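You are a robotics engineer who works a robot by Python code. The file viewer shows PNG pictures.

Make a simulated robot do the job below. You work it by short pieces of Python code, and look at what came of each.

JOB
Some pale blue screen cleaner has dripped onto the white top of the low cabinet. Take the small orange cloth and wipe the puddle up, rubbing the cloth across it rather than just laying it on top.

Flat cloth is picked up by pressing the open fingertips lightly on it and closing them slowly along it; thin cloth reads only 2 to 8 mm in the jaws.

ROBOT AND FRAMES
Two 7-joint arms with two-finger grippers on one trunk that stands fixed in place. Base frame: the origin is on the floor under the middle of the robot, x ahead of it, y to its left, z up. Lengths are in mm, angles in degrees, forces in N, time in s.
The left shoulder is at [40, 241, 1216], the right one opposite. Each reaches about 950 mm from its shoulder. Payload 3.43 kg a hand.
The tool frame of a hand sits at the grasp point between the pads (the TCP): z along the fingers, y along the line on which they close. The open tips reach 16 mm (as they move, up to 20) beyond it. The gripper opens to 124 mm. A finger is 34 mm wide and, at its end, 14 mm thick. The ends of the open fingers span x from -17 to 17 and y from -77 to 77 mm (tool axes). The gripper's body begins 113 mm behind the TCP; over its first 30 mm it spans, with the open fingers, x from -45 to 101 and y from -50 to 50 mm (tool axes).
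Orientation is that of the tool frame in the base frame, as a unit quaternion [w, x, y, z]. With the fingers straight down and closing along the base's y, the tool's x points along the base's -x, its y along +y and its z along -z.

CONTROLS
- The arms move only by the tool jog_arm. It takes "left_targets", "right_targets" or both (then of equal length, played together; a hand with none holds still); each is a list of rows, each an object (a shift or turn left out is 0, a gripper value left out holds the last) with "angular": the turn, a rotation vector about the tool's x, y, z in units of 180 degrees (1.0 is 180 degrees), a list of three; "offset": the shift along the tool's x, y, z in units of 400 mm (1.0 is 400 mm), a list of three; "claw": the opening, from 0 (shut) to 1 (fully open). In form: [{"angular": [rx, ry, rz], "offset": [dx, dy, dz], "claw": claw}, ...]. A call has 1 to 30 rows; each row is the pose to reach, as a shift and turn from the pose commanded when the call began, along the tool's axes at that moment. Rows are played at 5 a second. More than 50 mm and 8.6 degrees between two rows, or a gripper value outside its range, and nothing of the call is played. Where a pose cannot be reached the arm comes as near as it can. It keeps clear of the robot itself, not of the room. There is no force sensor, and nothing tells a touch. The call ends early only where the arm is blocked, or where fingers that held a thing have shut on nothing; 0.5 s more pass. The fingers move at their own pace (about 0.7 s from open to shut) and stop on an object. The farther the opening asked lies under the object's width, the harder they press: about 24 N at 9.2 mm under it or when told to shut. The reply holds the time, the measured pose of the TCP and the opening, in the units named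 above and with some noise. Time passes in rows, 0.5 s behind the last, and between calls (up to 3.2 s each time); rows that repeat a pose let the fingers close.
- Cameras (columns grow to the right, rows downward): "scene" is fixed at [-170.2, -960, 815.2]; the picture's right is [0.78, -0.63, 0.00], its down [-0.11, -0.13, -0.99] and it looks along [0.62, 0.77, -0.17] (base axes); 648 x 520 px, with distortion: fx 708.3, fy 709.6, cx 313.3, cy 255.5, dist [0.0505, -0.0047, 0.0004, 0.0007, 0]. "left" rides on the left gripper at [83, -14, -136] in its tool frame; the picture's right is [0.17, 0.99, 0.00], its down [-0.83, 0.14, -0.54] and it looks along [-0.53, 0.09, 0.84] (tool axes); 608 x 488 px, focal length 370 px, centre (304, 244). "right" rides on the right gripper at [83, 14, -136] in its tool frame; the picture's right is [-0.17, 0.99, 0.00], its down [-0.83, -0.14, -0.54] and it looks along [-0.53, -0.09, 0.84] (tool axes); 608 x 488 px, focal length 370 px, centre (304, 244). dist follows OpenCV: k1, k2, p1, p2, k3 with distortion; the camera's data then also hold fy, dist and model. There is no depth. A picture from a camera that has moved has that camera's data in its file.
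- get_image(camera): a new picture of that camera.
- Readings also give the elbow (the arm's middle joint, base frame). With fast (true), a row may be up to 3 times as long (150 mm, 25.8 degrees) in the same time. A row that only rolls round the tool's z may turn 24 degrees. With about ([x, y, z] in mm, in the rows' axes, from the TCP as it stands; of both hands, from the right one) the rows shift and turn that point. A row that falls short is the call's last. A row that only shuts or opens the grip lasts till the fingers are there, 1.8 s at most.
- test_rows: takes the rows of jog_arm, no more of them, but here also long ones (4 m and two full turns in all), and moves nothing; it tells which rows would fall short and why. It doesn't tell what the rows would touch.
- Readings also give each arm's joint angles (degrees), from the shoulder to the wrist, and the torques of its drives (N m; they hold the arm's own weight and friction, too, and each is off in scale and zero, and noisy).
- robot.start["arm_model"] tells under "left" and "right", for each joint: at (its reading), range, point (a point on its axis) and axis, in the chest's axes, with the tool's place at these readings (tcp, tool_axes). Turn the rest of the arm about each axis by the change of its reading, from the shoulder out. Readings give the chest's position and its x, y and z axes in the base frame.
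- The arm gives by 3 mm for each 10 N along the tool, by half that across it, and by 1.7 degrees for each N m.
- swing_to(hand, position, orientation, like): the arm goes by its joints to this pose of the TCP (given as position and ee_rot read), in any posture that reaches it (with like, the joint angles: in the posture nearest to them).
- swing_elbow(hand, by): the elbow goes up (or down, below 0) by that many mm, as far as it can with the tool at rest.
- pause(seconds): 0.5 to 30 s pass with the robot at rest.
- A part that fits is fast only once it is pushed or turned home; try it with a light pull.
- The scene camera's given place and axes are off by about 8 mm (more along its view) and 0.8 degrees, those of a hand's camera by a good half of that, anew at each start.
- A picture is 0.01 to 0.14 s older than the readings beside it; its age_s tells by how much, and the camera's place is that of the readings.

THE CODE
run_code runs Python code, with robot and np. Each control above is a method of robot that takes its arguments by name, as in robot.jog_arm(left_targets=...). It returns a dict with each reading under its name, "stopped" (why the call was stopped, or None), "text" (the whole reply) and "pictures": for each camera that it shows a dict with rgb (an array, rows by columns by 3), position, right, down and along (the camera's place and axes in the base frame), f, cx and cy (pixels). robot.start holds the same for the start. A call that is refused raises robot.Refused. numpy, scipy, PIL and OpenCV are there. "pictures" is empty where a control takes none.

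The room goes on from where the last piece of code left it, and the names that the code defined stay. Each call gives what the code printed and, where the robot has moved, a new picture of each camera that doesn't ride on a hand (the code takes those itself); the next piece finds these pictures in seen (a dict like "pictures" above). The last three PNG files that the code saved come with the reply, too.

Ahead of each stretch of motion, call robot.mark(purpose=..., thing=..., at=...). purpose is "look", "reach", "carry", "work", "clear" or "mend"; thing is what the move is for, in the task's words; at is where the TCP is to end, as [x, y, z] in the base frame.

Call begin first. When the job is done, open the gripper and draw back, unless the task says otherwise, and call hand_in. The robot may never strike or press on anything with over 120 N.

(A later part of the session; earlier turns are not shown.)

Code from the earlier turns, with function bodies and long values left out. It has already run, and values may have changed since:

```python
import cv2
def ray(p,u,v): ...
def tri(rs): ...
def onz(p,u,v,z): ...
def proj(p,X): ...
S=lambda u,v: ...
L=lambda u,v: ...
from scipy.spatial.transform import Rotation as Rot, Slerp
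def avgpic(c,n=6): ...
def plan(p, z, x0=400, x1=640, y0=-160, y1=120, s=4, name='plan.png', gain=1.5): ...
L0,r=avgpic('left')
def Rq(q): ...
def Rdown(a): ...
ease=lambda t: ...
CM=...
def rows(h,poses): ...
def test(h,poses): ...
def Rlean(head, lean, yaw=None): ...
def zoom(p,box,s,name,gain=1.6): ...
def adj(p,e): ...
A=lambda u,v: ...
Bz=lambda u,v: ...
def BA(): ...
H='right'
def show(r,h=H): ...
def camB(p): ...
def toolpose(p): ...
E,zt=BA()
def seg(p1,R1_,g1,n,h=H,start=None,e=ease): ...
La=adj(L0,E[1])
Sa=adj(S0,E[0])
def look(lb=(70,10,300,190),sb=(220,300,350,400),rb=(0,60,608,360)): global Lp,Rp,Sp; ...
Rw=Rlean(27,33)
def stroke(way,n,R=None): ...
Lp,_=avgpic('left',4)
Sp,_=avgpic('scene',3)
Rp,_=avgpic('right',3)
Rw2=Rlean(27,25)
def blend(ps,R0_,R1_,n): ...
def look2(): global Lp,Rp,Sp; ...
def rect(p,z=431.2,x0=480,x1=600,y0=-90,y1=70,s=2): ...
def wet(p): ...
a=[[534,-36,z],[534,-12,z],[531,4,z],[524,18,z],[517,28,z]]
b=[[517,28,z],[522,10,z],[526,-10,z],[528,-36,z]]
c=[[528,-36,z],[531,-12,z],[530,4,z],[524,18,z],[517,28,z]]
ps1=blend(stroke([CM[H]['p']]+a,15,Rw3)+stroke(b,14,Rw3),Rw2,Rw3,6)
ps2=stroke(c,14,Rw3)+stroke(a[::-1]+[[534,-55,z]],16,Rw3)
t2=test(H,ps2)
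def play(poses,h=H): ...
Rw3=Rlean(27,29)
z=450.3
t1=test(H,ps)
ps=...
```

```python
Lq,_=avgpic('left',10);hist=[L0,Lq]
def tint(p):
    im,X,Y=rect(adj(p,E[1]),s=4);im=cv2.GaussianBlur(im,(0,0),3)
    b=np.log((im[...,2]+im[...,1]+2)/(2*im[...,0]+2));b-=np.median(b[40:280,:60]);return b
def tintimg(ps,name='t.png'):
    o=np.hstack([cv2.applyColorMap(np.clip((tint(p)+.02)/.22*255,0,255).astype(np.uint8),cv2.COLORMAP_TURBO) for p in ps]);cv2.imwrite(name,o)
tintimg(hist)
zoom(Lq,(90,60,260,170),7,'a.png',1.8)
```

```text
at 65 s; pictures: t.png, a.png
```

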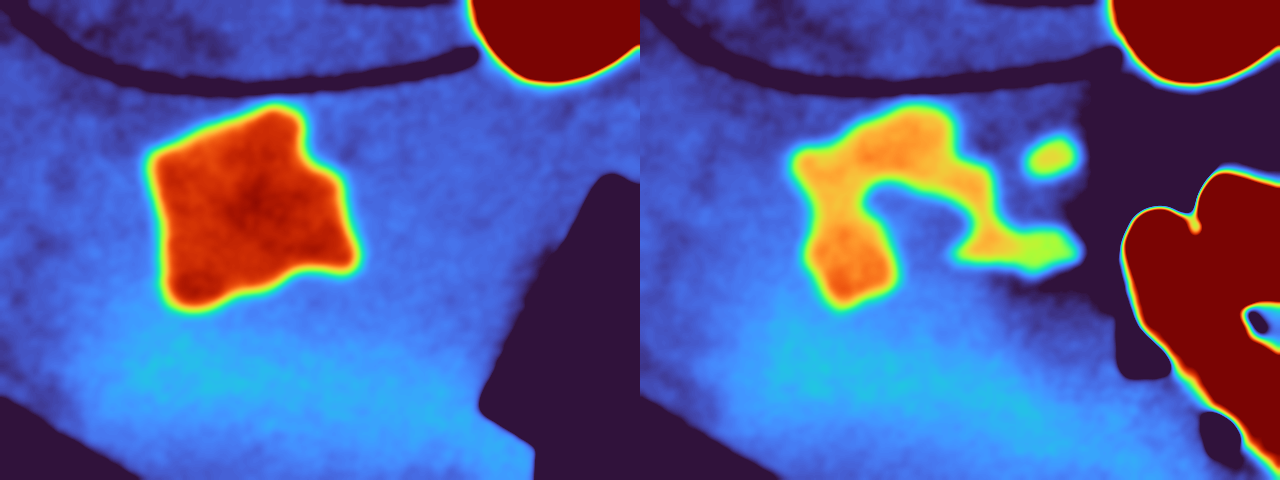

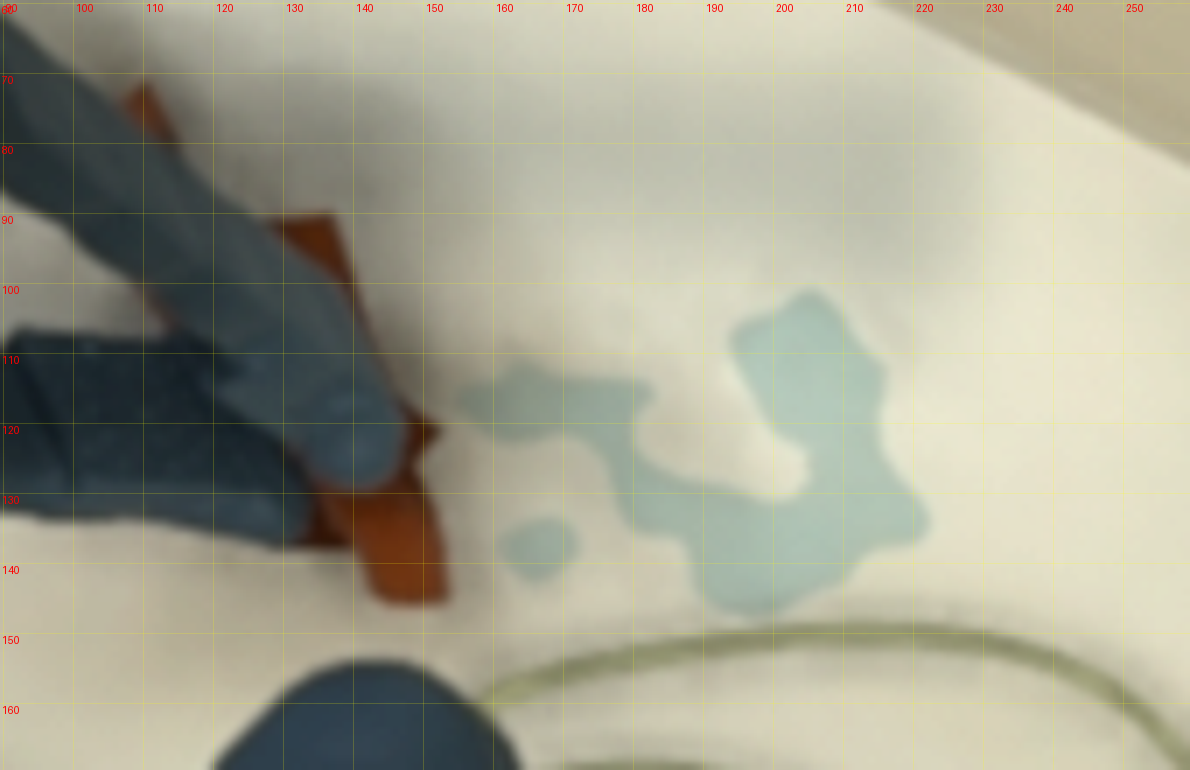

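```python
CM[H]['p']=np.array([528.7,-66.5,450.3])
def xfar(y,rad=548,cap=533): # farthest TCP x: short of the cable and inside the reach
    a=40+np.sqrt(rad**2-(y+241)**2);return -2*np.log(np.exp(-(a-cap)/2)+1)+cap
def sweep(y0,y1,n,z,R,d0=0,d1=0,dm=None,**k):
    out=[]
    for i in range(1,n+1):
        t=(1-np.cos(np.pi*i/n))/2;y=y0+(y1-y0)*t
        d=d0+(d1-d0)*t+(0 if dm is None else dm*np.sin(np.pi*i/n))
        out.append((np.array([xfar(y,**k)-d,y,z]),R,0))
    return out
def run(calls):
    for ps in calls:
        t=test(H,ps)
        if 'every row' not in t: print(t);return False
        r=play(ps)
        if r['bad']: return False
    return True
z=449.3;R=Rw3
c1=sweep(-66.5,22,14,z,R,d0=4)+sweep(22,-18,8,z,R,dm=6)+sweep(-18,22,8,z,R)
c2=sweep(22,-22,10,z,R,dm=3)+sweep(-22,22,10,z,R)+sweep(22,-22,10,z,R,dm=8)
c3=sweep(-22,22,10,z,R)+sweep(22,-22,10,z,R,dm=4)+sweep(-22,22,10,z,R)
c4=sweep(22,-66,18,z,R)
robot.mark(purpose='work',thing='puddle of screen cleaner',at=c4[-1][0].tolist())
run([c1,c2,c3,c4]);look2();wet(Lp);hist.append(Lp)
```

```text
stopped None t 70.9
  position [524.2, 19.4, 451.3]
  ee_rot [0.246, -0.225, 0.941, 0.054]
  gripper_width 2.2
  joint angles [35.2, -7.8, -94.4, 20.2, 33.5, -19.5, 49.5]
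  joint torques [8.24, -5.12, 3.59, 4.47, 0.07, 0.41, 0.08]
  elbow [245.1, -159.9, 923.2]
  cmd [520.8  22.  449.3]
stopped None t 77.3
  position [532.8, -18.0, 451.7]
  ee_rot [0.244, -0.225, 0.941, 0.06]
  gripper_width 1.8
  joint angles [37.2, -1.2, -99.1, 27.5, 36.7, -19.0, 51.5]
  joint torques [12.42, 1.63, 3.07, -0.62, -0.28, -0.99, -0.09]
  elbow [258.8, -202.8, 923.1]
  cmd [533.  -22.  449.3]
stopped None t 83.6
  position [524.7, 21.3, 450.8]
  ee_rot [0.245, -0.226, 0.941, 0.056]
  gripper_width 2.5
  joint angles [36.5, -8.2, -102.0, 19.8, 37.5, -18.5, 53.0]
  joint torques [11.5, -4.85, 4.52, 3.11, -0.12, 0.48, 0.02]
  elbow [248.2, -159.0, 926.5]
  cmd [520.8  22.  449.3]
stopped None t 87.5
  position [533.6, -63.8, 451.5]
  ee_rot [0.245, -0.224, 0.941, 0.059]
  gripper_width 2.1
  joint angles [38.5, 6.2, -101.4, 35.6, 33.5, -18.9, 56.7]
  joint torques [13.38, 2.11, 4.45, 1.27, -0.07, -0.51, -0.13]
  elbow [266.9, -252.4, 925.0]
  cmd [533.  -66.  449.3]
tcp by camera [535.1 -63.7 449.5] [0.03, -0.18, -0.13]
area 1051.0 tint 0.124
at 88 s; pictures: scene, a.png, b.png, c.png
```

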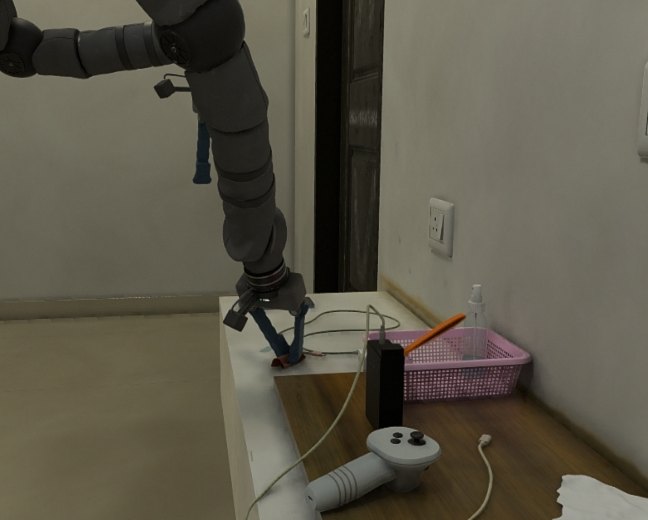

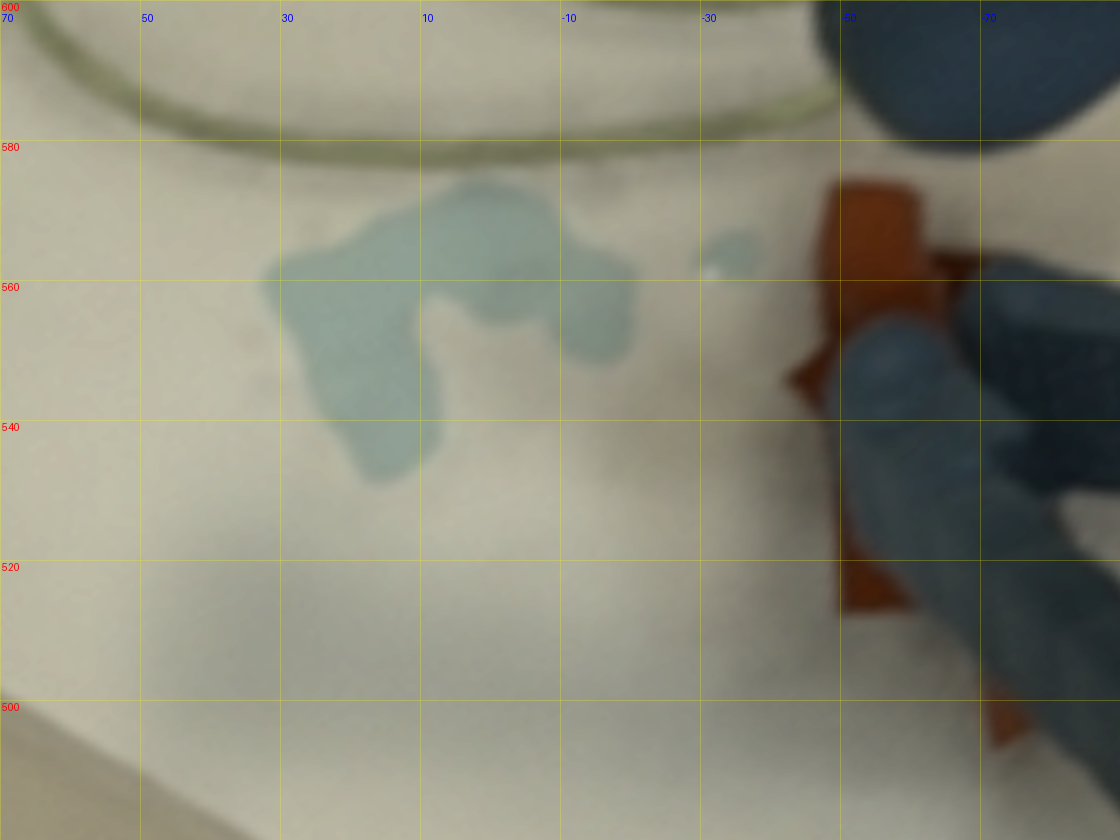

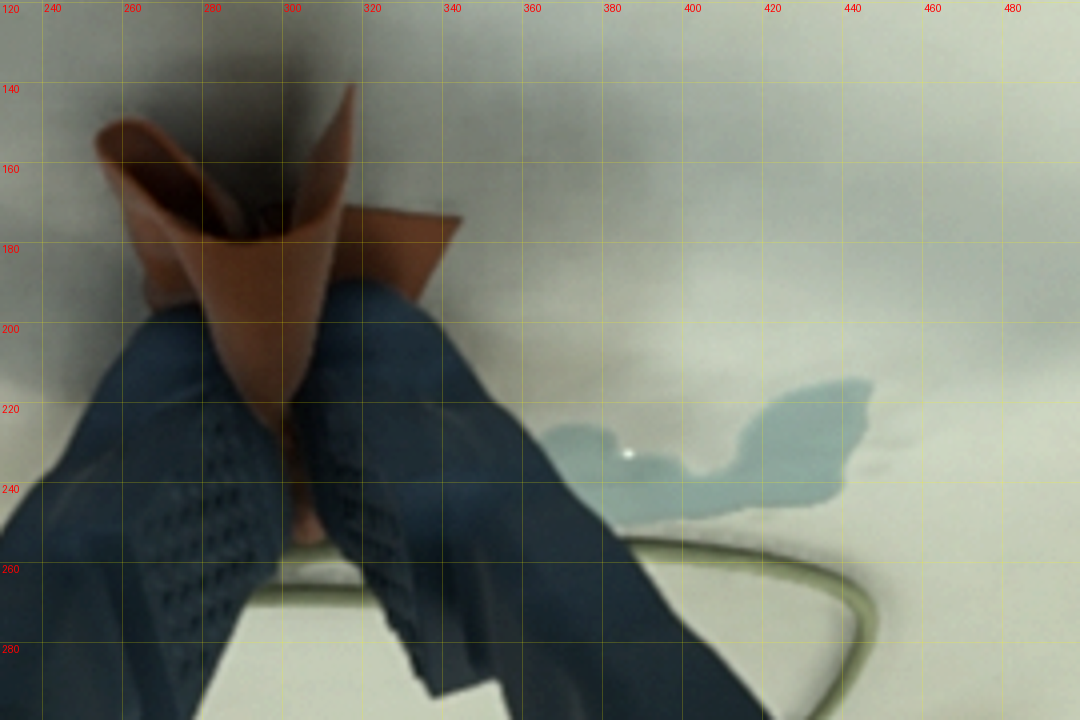

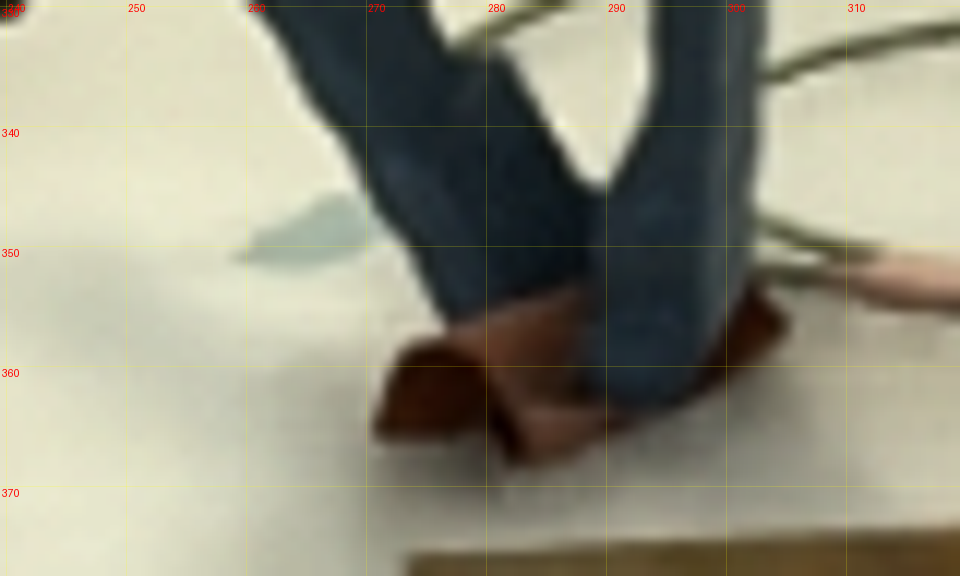

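```python
Rw4=Rlean(27,31)
p1=[529.5,-58,451]
ps=seg(p1,Rw4,0,8)
ps=[(p,R,w/124) for (p,R,g),w in zip(ps,[6,10,14,18,22,26,30,30])]
robot.mark(purpose='work',thing='small orange cloth',at=p1)
run([ps]);look2();wet(Lp)
```

```text
stopped None t 89.9
  position [530.9, -56.8, 452.7]
  ee_rot [0.26, -0.226, 0.937, 0.062]
  gripper_width 29.3
  joint angles [36.4, 7.3, -96.3, 37.9, 24.2, -19.9, 61.0]
  joint torques [10.32, -0.36, 4.87, 2.51, -0.11, 0.02, 0.04]
  elbow [254.2, -256.8, 917.6]
  cmd [529.5 -58.  451. ]
tcp by camera [532.6 -57.1 453.4] [-0.18, -0.18, 0.02]
area 1003.0 tint 0.126
at 90 s; pictures: scene, a.png, b.png, c.png
```

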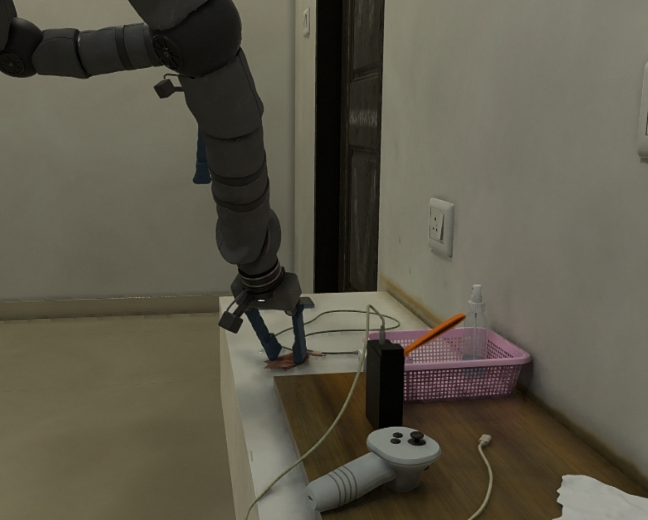

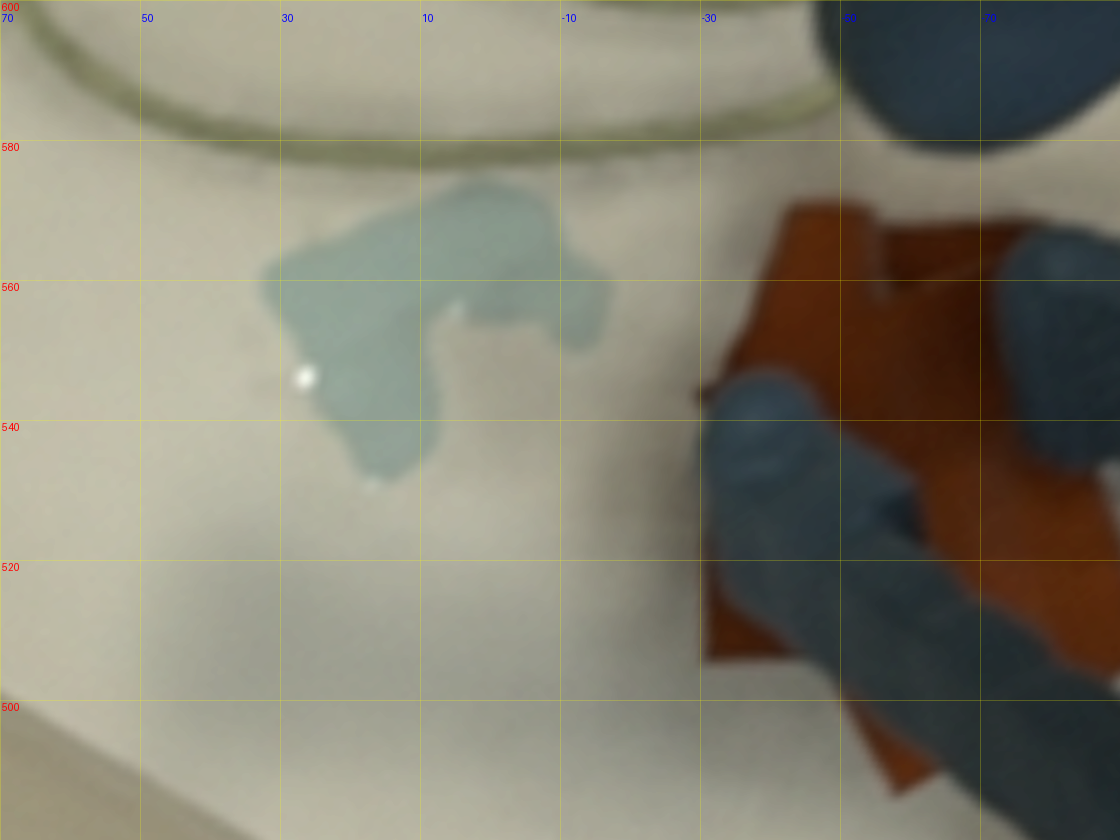

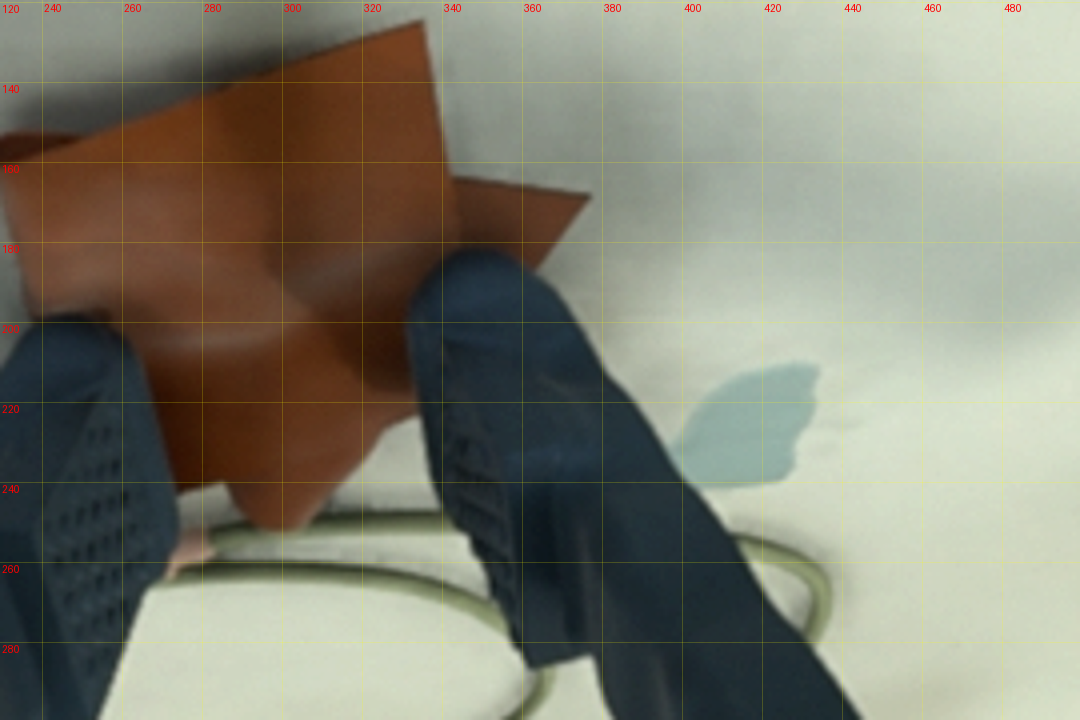

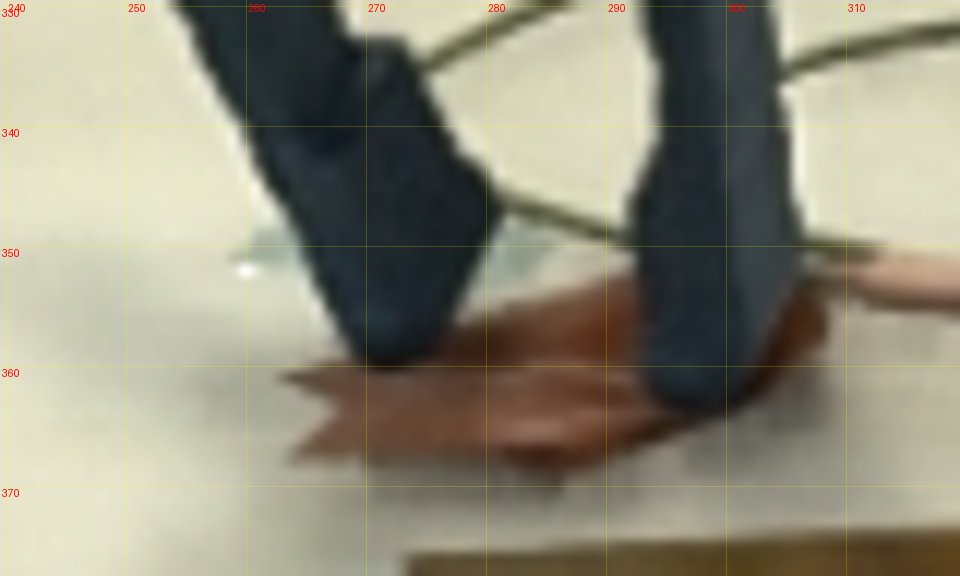

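```python
G=lambda ps,w:[(p,R,w/124) for p,R,g in ps]
z=451;R=Rw4;k=dict(rad=549,cap=532)
c1=G(sweep(-58,20,14,z,R,d0=2.5,**k)+sweep(20,-8,8,z,R,**k)+sweep(-8,22,8,z,R,**k),30)
c2=G(sweep(22,-8,8,z,R,**k)+sweep(-8,20,8,z,R,**k)+sweep(20,-58,14,z,R,**k),30)
robot.mark(purpose='work',thing='puddle of screen cleaner',at=c2[-1][0].tolist())
run([c1,c2]);look2();wet(Lp);hist.append(Lp)
```

```text
stopped None t 96.3
  position [526.8, 20.1, 453.0]
  ee_rot [0.261, -0.226, 0.937, 0.06]
  gripper_width 29.9
  joint angles [35.0, -6.4, -94.9, 22.5, 26.3, -18.6, 56.6]
  joint torques [6.78, -5.45, 3.61, 4.31, 0.18, 0.56, 0.12]
  elbow [245.8, -169.6, 918.5]
  cmd [521.9  22.  451. ]
stopped None t 102.6
  position [534.2, -56.8, 452.5]
  ee_rot [0.261, -0.226, 0.936, 0.064]
  gripper_width 29.9
  joint angles [36.3, 6.8, -95.6, 36.8, 25.6, -19.1, 58.4]
  joint torques [12.95, 2.23, 4.82, 1.45, -0.05, -0.38, -0.03]
  elbow [254.3, -254.4, 916.3]
  cmd [532. -58. 451.]
tcp by camera [534.8 -57.2 454.3] [0.1, -0.27, 0.06]
area 913.25 tint 0.125
at 103 s; pictures: scene, a.png, b.png, c.png
```

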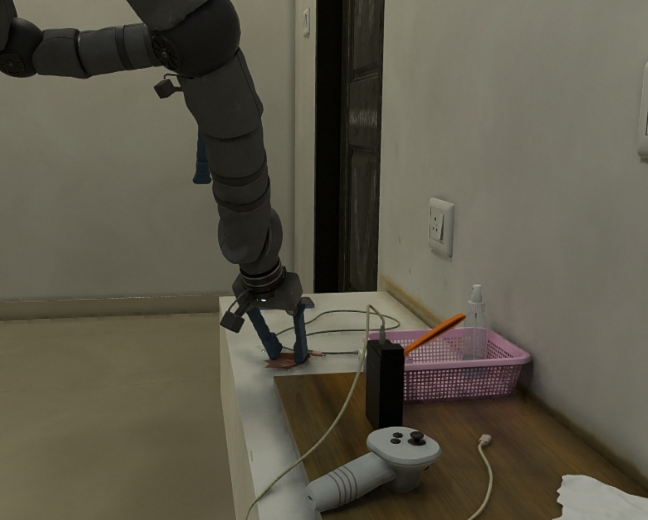

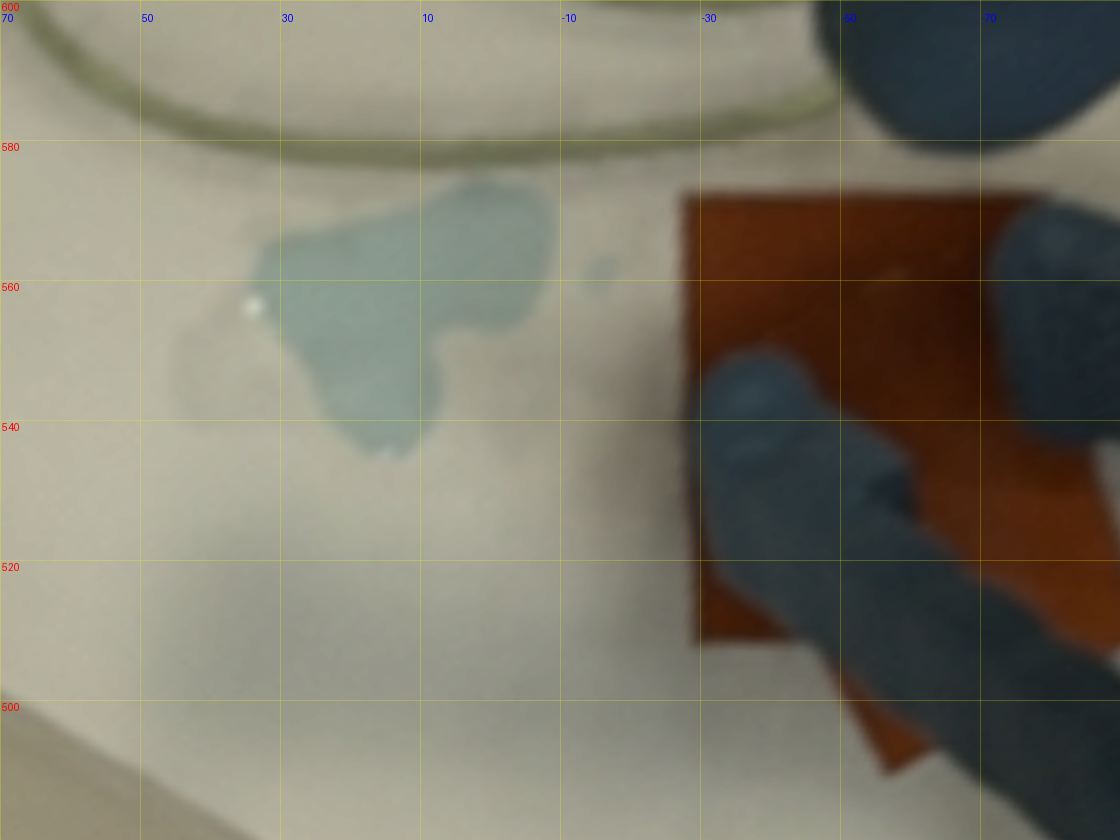

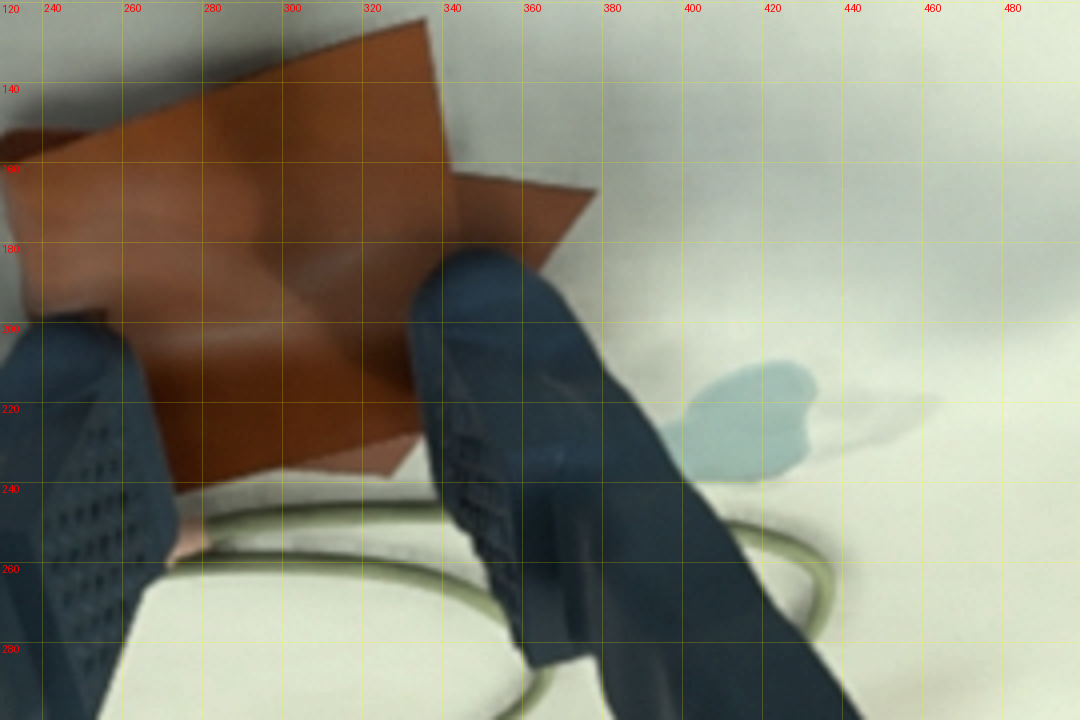

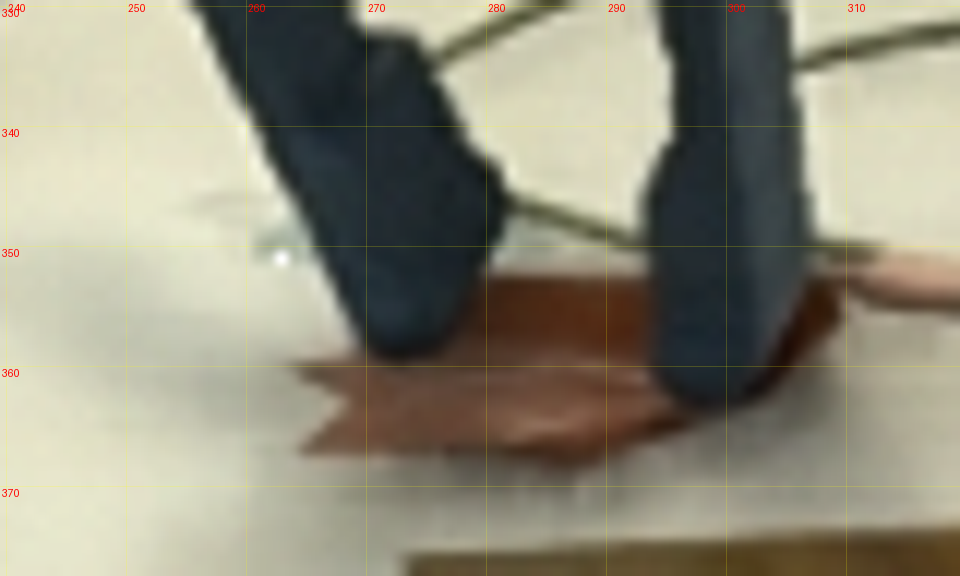

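```python
z=451.2;R=Rw4;k=dict(rad=549,cap=533)
def rub(n,y0,y1,m=5,dm=4):
    o=[]
    for i in range(n): o+=sweep(y1,y0,m,z,R,dm=dm,**k)+sweep(y0,y1,m,z,R,**k)
    return o
c1=G(sweep(-58,18,10,z,R,d0=1,**k)+rub(2,-10,18),30)
c2=G(rub(3,-10,18),30)
c4=G(rub(2,-10,18)+sweep(18,-58,10,z,R,**k),30)
robot.mark(purpose='work',thing='puddle of screen cleaner',at=c4[-1][0].tolist())
run([c1,c2,c2,c4]);look2();wet(Lp);hist.append(Lp)
```

```text
stopped None t 109.1
  position [529.2, 16.3, 452.4]
  ee_rot [0.261, -0.225, 0.937, 0.06]
  gripper_width 29.4
  joint angles [35.8, -6.4, -98.5, 22.0, 28.5, -17.7, 57.7]
  joint torques [7.06, -5.5, 3.17, 4.01, 0.21, 0.89, 0.02]
  elbow [242.8, -168.2, 918.4]
  cmd [524.   18.  451.2]
stopped None t 115.4
  position [529.0, 15.7, 453.6]
  ee_rot [0.261, -0.225, 0.937, 0.06]
  gripper_width 30.0
  joint angles [36.3, -6.1, -100.5, 22.6, 28.8, -17.7, 59.5]
  joint torques [7.71, -5.87, 3.84, 3.87, 0.26, 0.82, 0.04]
  elbow [250.6, -169.9, 921.2]
  cmd [524.   18.  451.2]
stopped None t 121.9
  position [526.9, 17.4, 453.2]
  ee_rot [0.261, -0.226, 0.937, 0.061]
  gripper_width 30.0
  joint angles [35.5, -5.3, -96.7, 24.3, 26.3, -19.1, 58.7]
  joint torques [9.02, -4.7, 3.9, 4.31, 0.07, 0.48, 0.05]
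  elbow [244.8, -176.7, 919.1]
  cmd [524.   18.  451.2]
stopped None t 128.2
  position [535.0, -54.6, 454.0]
  ee_rot [0.262, -0.225, 0.936, 0.063]
  gripper_width 30.0
  joint angles [37.6, 6.3, -99.9, 36.5, 25.3, -18.5, 62.7]
  joint torques [13.58, 2.35, 4.71, 0.88, -0.06, -0.46, -0.03]
  elbow [259.1, -250.3, 919.3]
  cmd [533.  -58.  451.2]
tcp by camera [532.7 -55.6 453.6] [0.11, -0.07, 0.1]
area 842.0 tint 0.119
at 128 s; pictures: scene, a.png, b.png, c.png
```

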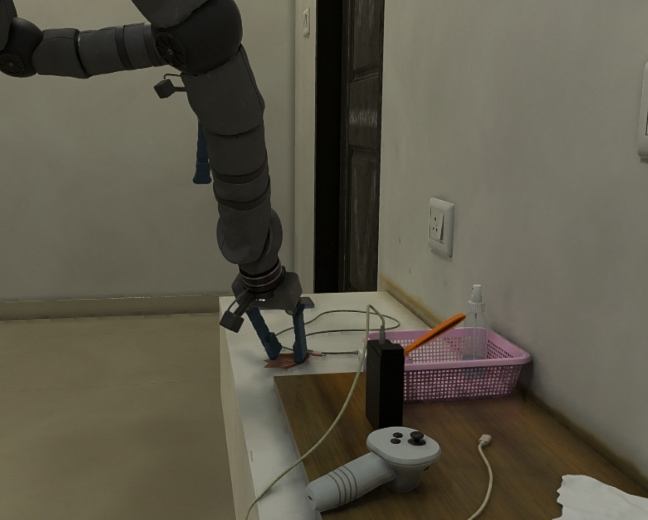

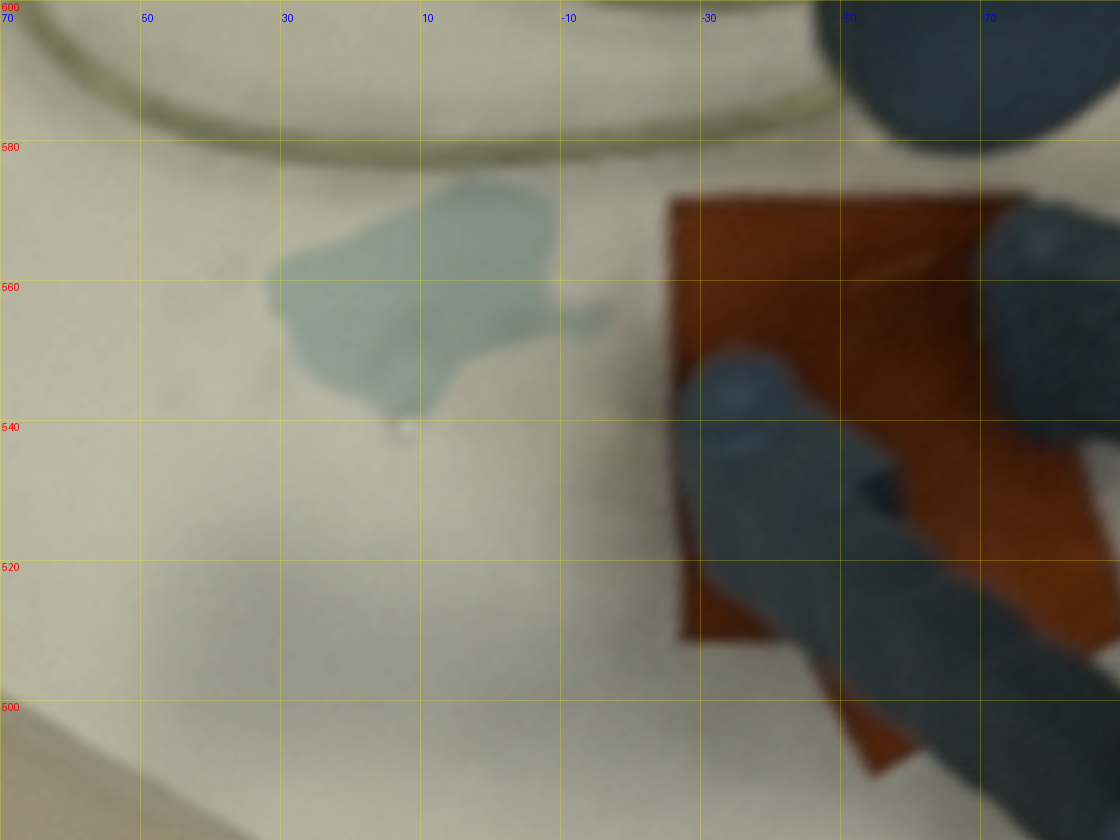

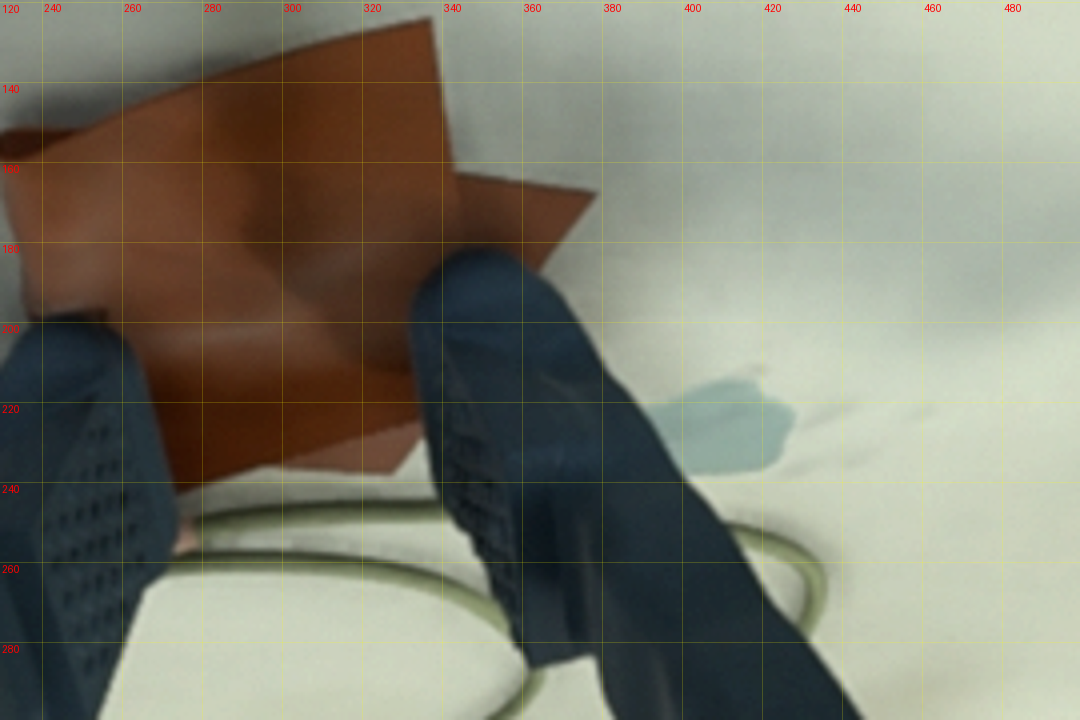

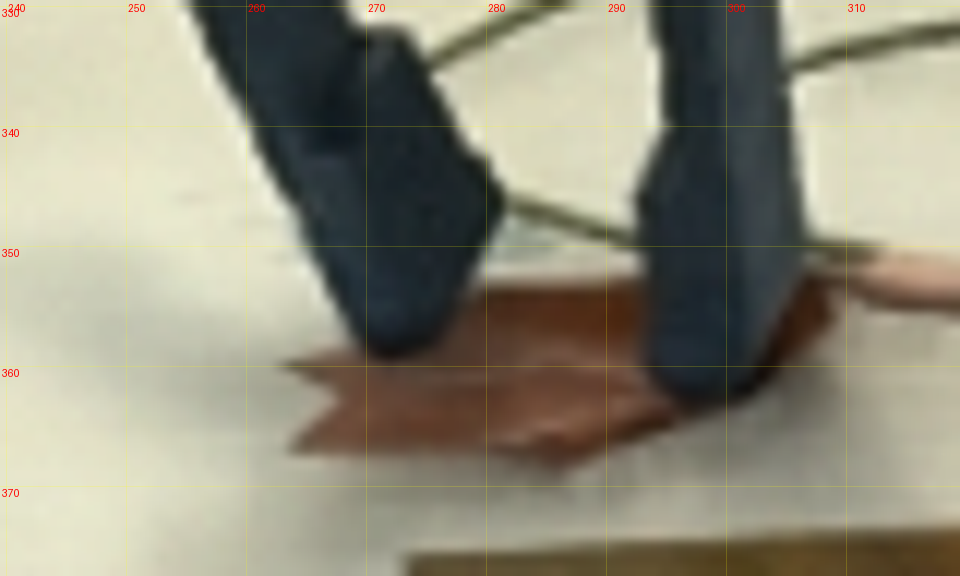

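```python
Lp,_=avgpic('left',8);Sp,_=avgpic('scene',6);Rp,_=avgpic('right',6)
zoom(Lp,(90,60,240,170),8,'a.png',2.6)
zoom(Rp,(190,110,450,270),5,'b.png',2.4)
zoom(Sp,(255,338,325,375),16,'c.png',2.2)
Ra=adj(Rp,E[2])
u=proj(La,[572.3,-25.5,431.2]);print('c4',*tri([ray(La,*u),ray(Ra,328,238.3)]))
u=proj(La,[508.3,-26.8,431.2]);print('c5',*tri([ray(La,*u),ray(Ra,379.5,167),ray(Sa,262,360)]))
u=proj(La,[489,-54.5,431.2]);print('c1',*tri([ray(La,*u),ray(Ra,337.5,123.5),ray(Sa,263,367.2)]))
for head,lean in [(35,33),(42,33),(50,33),(50,29),(57,33)]:
    R=Rlean(head,lean)
    for y in [0,18,34]:
        rr=list(range(534,566,2))
        t=test(H,[([520,-30,451.5],R,.24)]+[([40+np.sqrt(q*q-(y+241)**2),y,451.5],R,.24) for q in rr])
        import re
        m=re.search(r'row (\d+)',t);print(head,lean,y,rr[int(m.group(1))-3] if m else 'all',t[t.find('('):][:50])
```

```text
c4 [572.3 -25.5 430.4] [0.3, 0.3]
c5 [507.4 -26.8 430.7] [1.0, 1.0, 1.2]
c1 [488.5 -54.9 430.1] [0.7, 0.7, 0.6]
35 33 0 558 (row 15: joint 3 at its end (1 is at the shoulder)
35 33 18 560 (row 16: the arm is stretched; short by 4.0 mm and
35 33 34 562 (row 17: the arm is stretched; short by 4.0 mm and
42 33 0 554 (row 13: the arm is stretched; short by 4.0 mm and
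42 33 18 556 (row 14: the arm is stretched; short by 4.0 mm and
42 33 34 558 (row 15: the arm is stretched; short by 4.0 mm and
50 33 0 546 (row 9: joint 3 at its end (1 is at the shoulder);
50 33 18 548 (row 10: joint 3 at its end (1 is at the shoulder)
50 33 34 550 (row 11: the arm is stretched; short by 3.0 mm and
50 29 0 544 (row 8: the arm is stretched; short by 4.0 mm and 
50 29 18 546 (row 9: the arm is stretched; short by 4.0 mm and 
50 29 34 546 (row 9: the arm would meet the robot's body; short
57 33 0 534 (row 3: joint 3 at its end (1 is at the shoulder);
57 33 18 536 (row 4: joint 3 at its end (1 is at the shoulder);
57 33 34 542 (row 7: the arm is stretched; short by 4.0 mm and
at 128 s; pictures: scene, a.png, b.png, c.png
```

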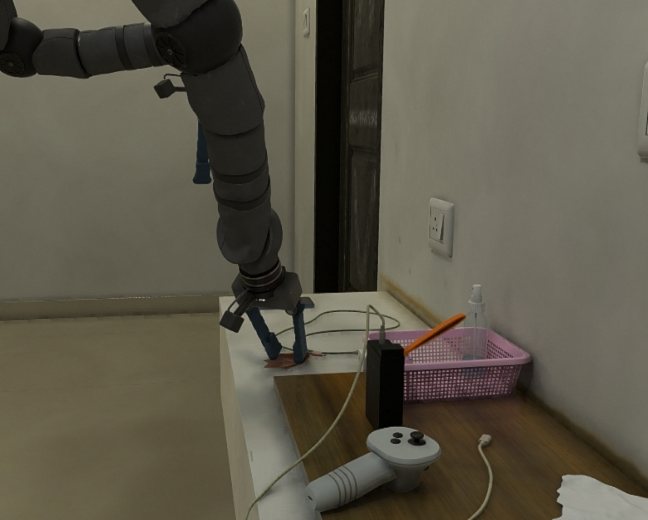

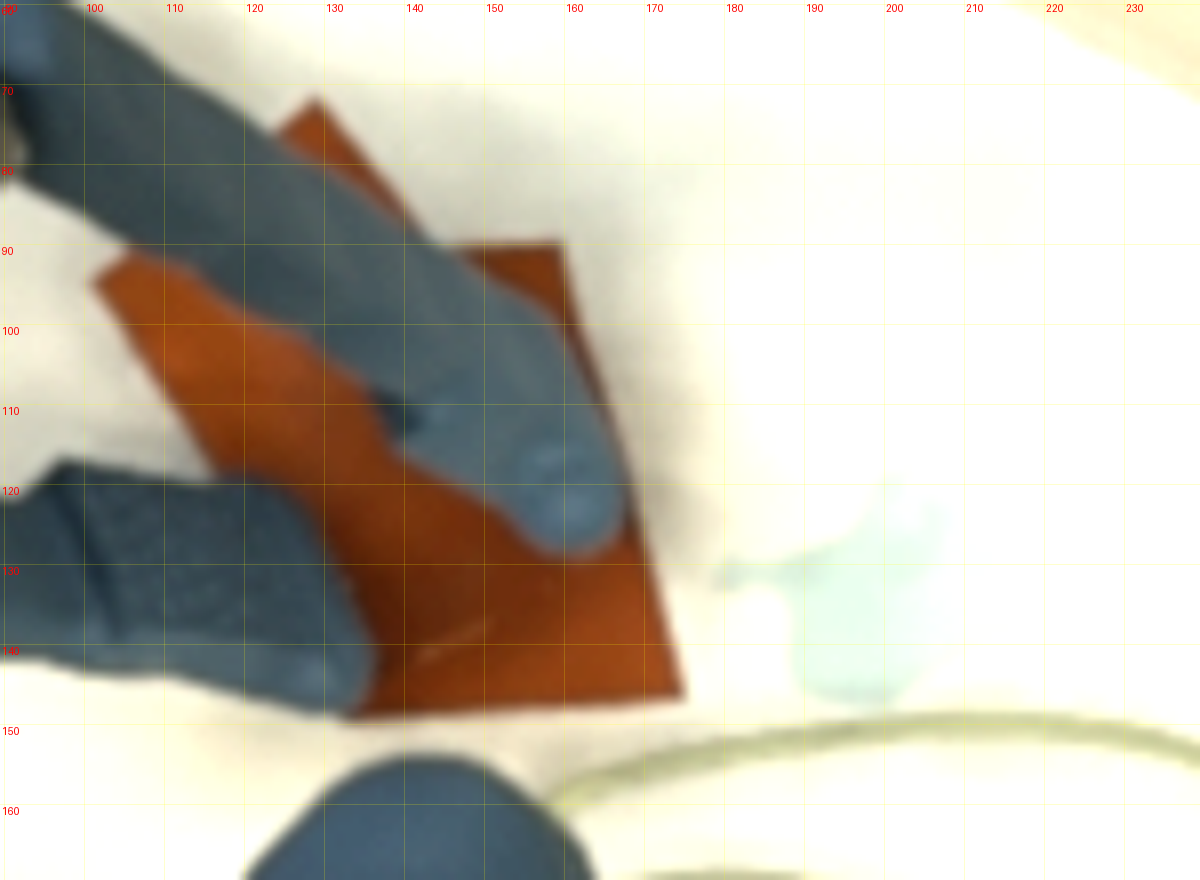

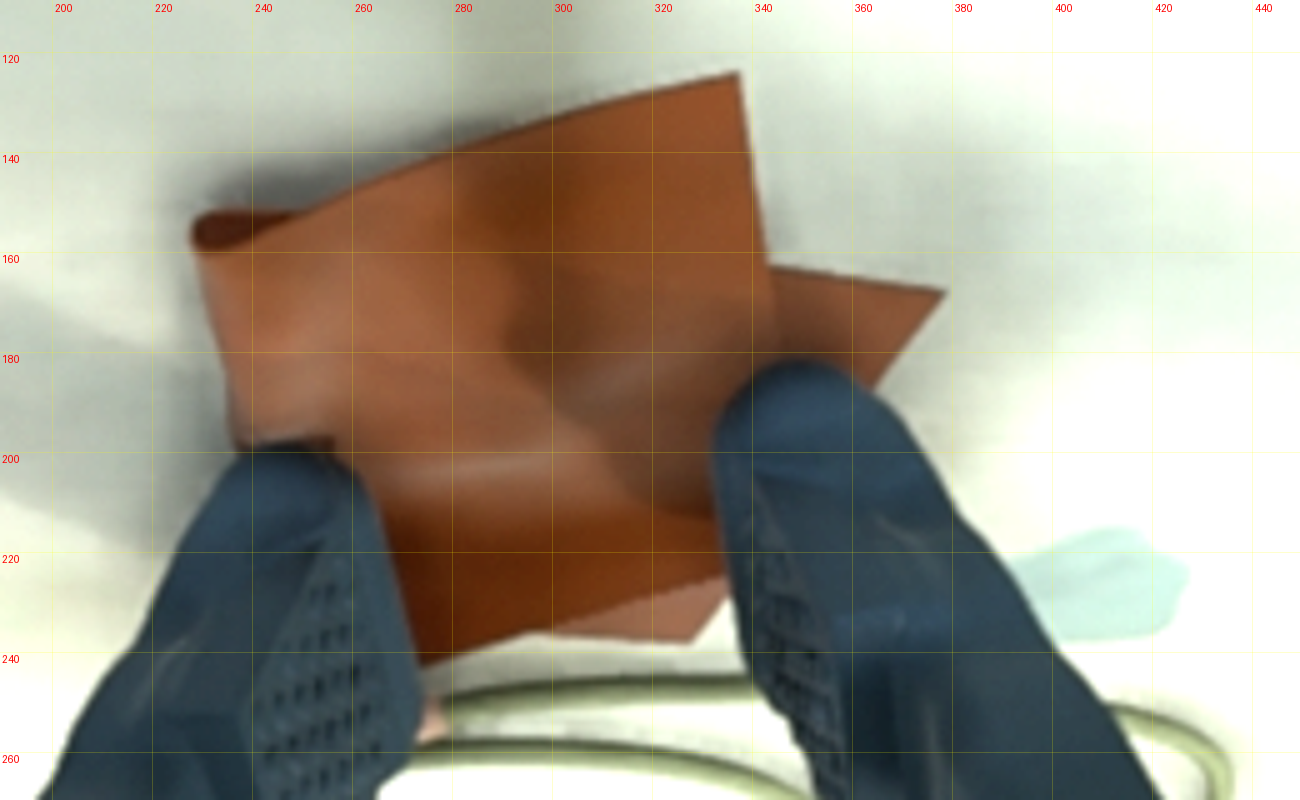

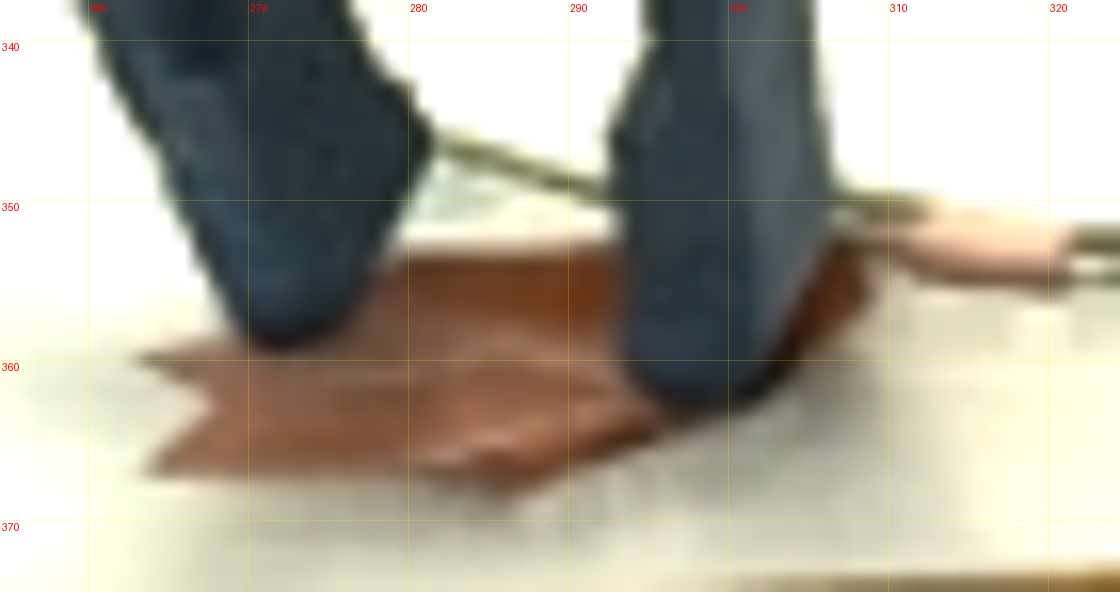

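```python
def col(p,x,y,r=4):
    im,X,Y=rect(adj(p,E[1]));m=((X[:,None]-x)**2+(Y[None]-y)**2)<r*r;return im[m].mean(0)
for p in hist+[Lp]:
    bg=(col(p,556,48)+col(p,515,10)+col(p,590,10,3))/3
    print([ (col(p,x,y)/bg).round(3).tolist() for x,y in [(557,21),(565,1)]],bg)
for n,p,xy in [('start far',L0,(543,-86)),('start near',L0,(475,-100)),('hover far',L1,(543,-86)),('now far',Lp,(566,-33)),('now near',Lp,(510,-88))]:
    print(n,col(p,*xy),(col(p,*xy)/col(p,590,10,3)).round(3).tolist())
```

```text
[[0.7329999804496765, 0.8489999771118164, 0.8799999952316284], [0.7210000157356262, 0.8360000252723694, 0.8709999918937683]] [122.4 121.  108.3]
[[0.8180000185966492, 0.9139999747276306, 0.9359999895095825], [0.7710000276565552, 0.8669999837875366, 0.8899999856948853]] [120.6 119.1 106.8]
[[0.8119999766349792, 0.9169999957084656, 0.9409999847412109], [0.7699999809265137, 0.8690000176429749, 0.890999972820282]] [118.4 116.9 104.9]
[[0.8169999718666077, 0.921999990940094, 0.9449999928474426], [0.7720000147819519, 0.8579999804496765, 0.8809999823570251]] [113.9 112.8 100.8]
[[0.8339999914169312, 0.9279999732971191, 0.949999988079071], [0.7699999809265137, 0.8579999804496765, 0.8799999952316284]] [114.4 113.2 101.5]
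[[0.8339999914169312, 0.9279999732971191, 0.9490000009536743], [0.7720000147819519, 0.8600000143051147, 0.8799999952316284]] [118.9 117.7 105.4]
start far [91.9 46.4 20.6] [0.7559999823570251, 0.3880000114440918, 0.19499999284744263]
code25:3: RuntimeWarning: Mean of empty slice.
  im,X,Y=rect(adj(p,E[1]));m=((X[:,None]-x)**2+(Y[None]-y)**2)<r*r;return im[m].mean(0)
numpy/_core/_methods.py:136: RuntimeWarning: invalid value encountered in divide
  ret = um.true_divide(
start near [nan nan nan] [nan, nan, nan]
hover far [79.1 39.3 17.1] [0.6779999732971191, 0.3440000116825104, 0.16899999976158142]
now far [59.6 28.   9.2] [0.5019999742507935, 0.2409999966621399, 0.09000000357627869]
now near [56.8 32.8 17.9] [0.4790000021457672, 0.28200000524520874, 0.17399999499320984]
at 128 s; pictures: none, as the robot has not moved
```

```python
z=451;R=Rlean(40,33);k=dict(rad=554,cap=531)
c1=G(blend(sweep(-58,38,14,z,R,d0=-2,**k),CM[H]['R'],R,7)+sweep(38,0,8,z,R,**k)+sweep(0,38,8,z,R,**k),30)
c2=G(sweep(38,0,8,z,R,**k)+sweep(0,38,8,z,R,**k)+sweep(38,-58,14,z,R,**k),30)
robot.mark(purpose='work',thing='puddle of screen cleaner',at=c2[-1][0].tolist())
run([c1,c2]);look2();wet(Lp);hist.append(Lp)
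```

```text
stopped None t 135.0
  position [524.7, 35.5, 453.7]
  ee_rot [0.271, -0.327, 0.9, 0.094]
  gripper_width 29.7
  joint angles [38.7, -13.4, -148.4, 10.4, 8.3, 3.2, 106.9]
  joint torques [7.23, -5.85, 3.09, 2.24, -0.23, 1.57, 0.07]
  elbow [240.4, -142.2, 924.6]
  cmd [518.6  38.  451. ]
stopped None t 141.4
  position [533.4, -54.7, 453.5]
  ee_rot [0.27, -0.328, 0.9, 0.098]
  gripper_width 30.1
  joint angles [43.5, 5.2, -122.3, 33.7, -2.1, -3.5, 93.5]
  joint torques [11.07, 3.48, 4.03, -0.32, -0.19, -0.36, -0.05]
  elbow [280.2, -246.5, 937.7]
  cmd [531. -58. 451.]
tcp by camera [533.  -55.5 453.4] [0.22, -0.26, -0.08]
area 799.25 tint 0.115
at 141 s; pictures: scene, a.png, b.png, c.png
```

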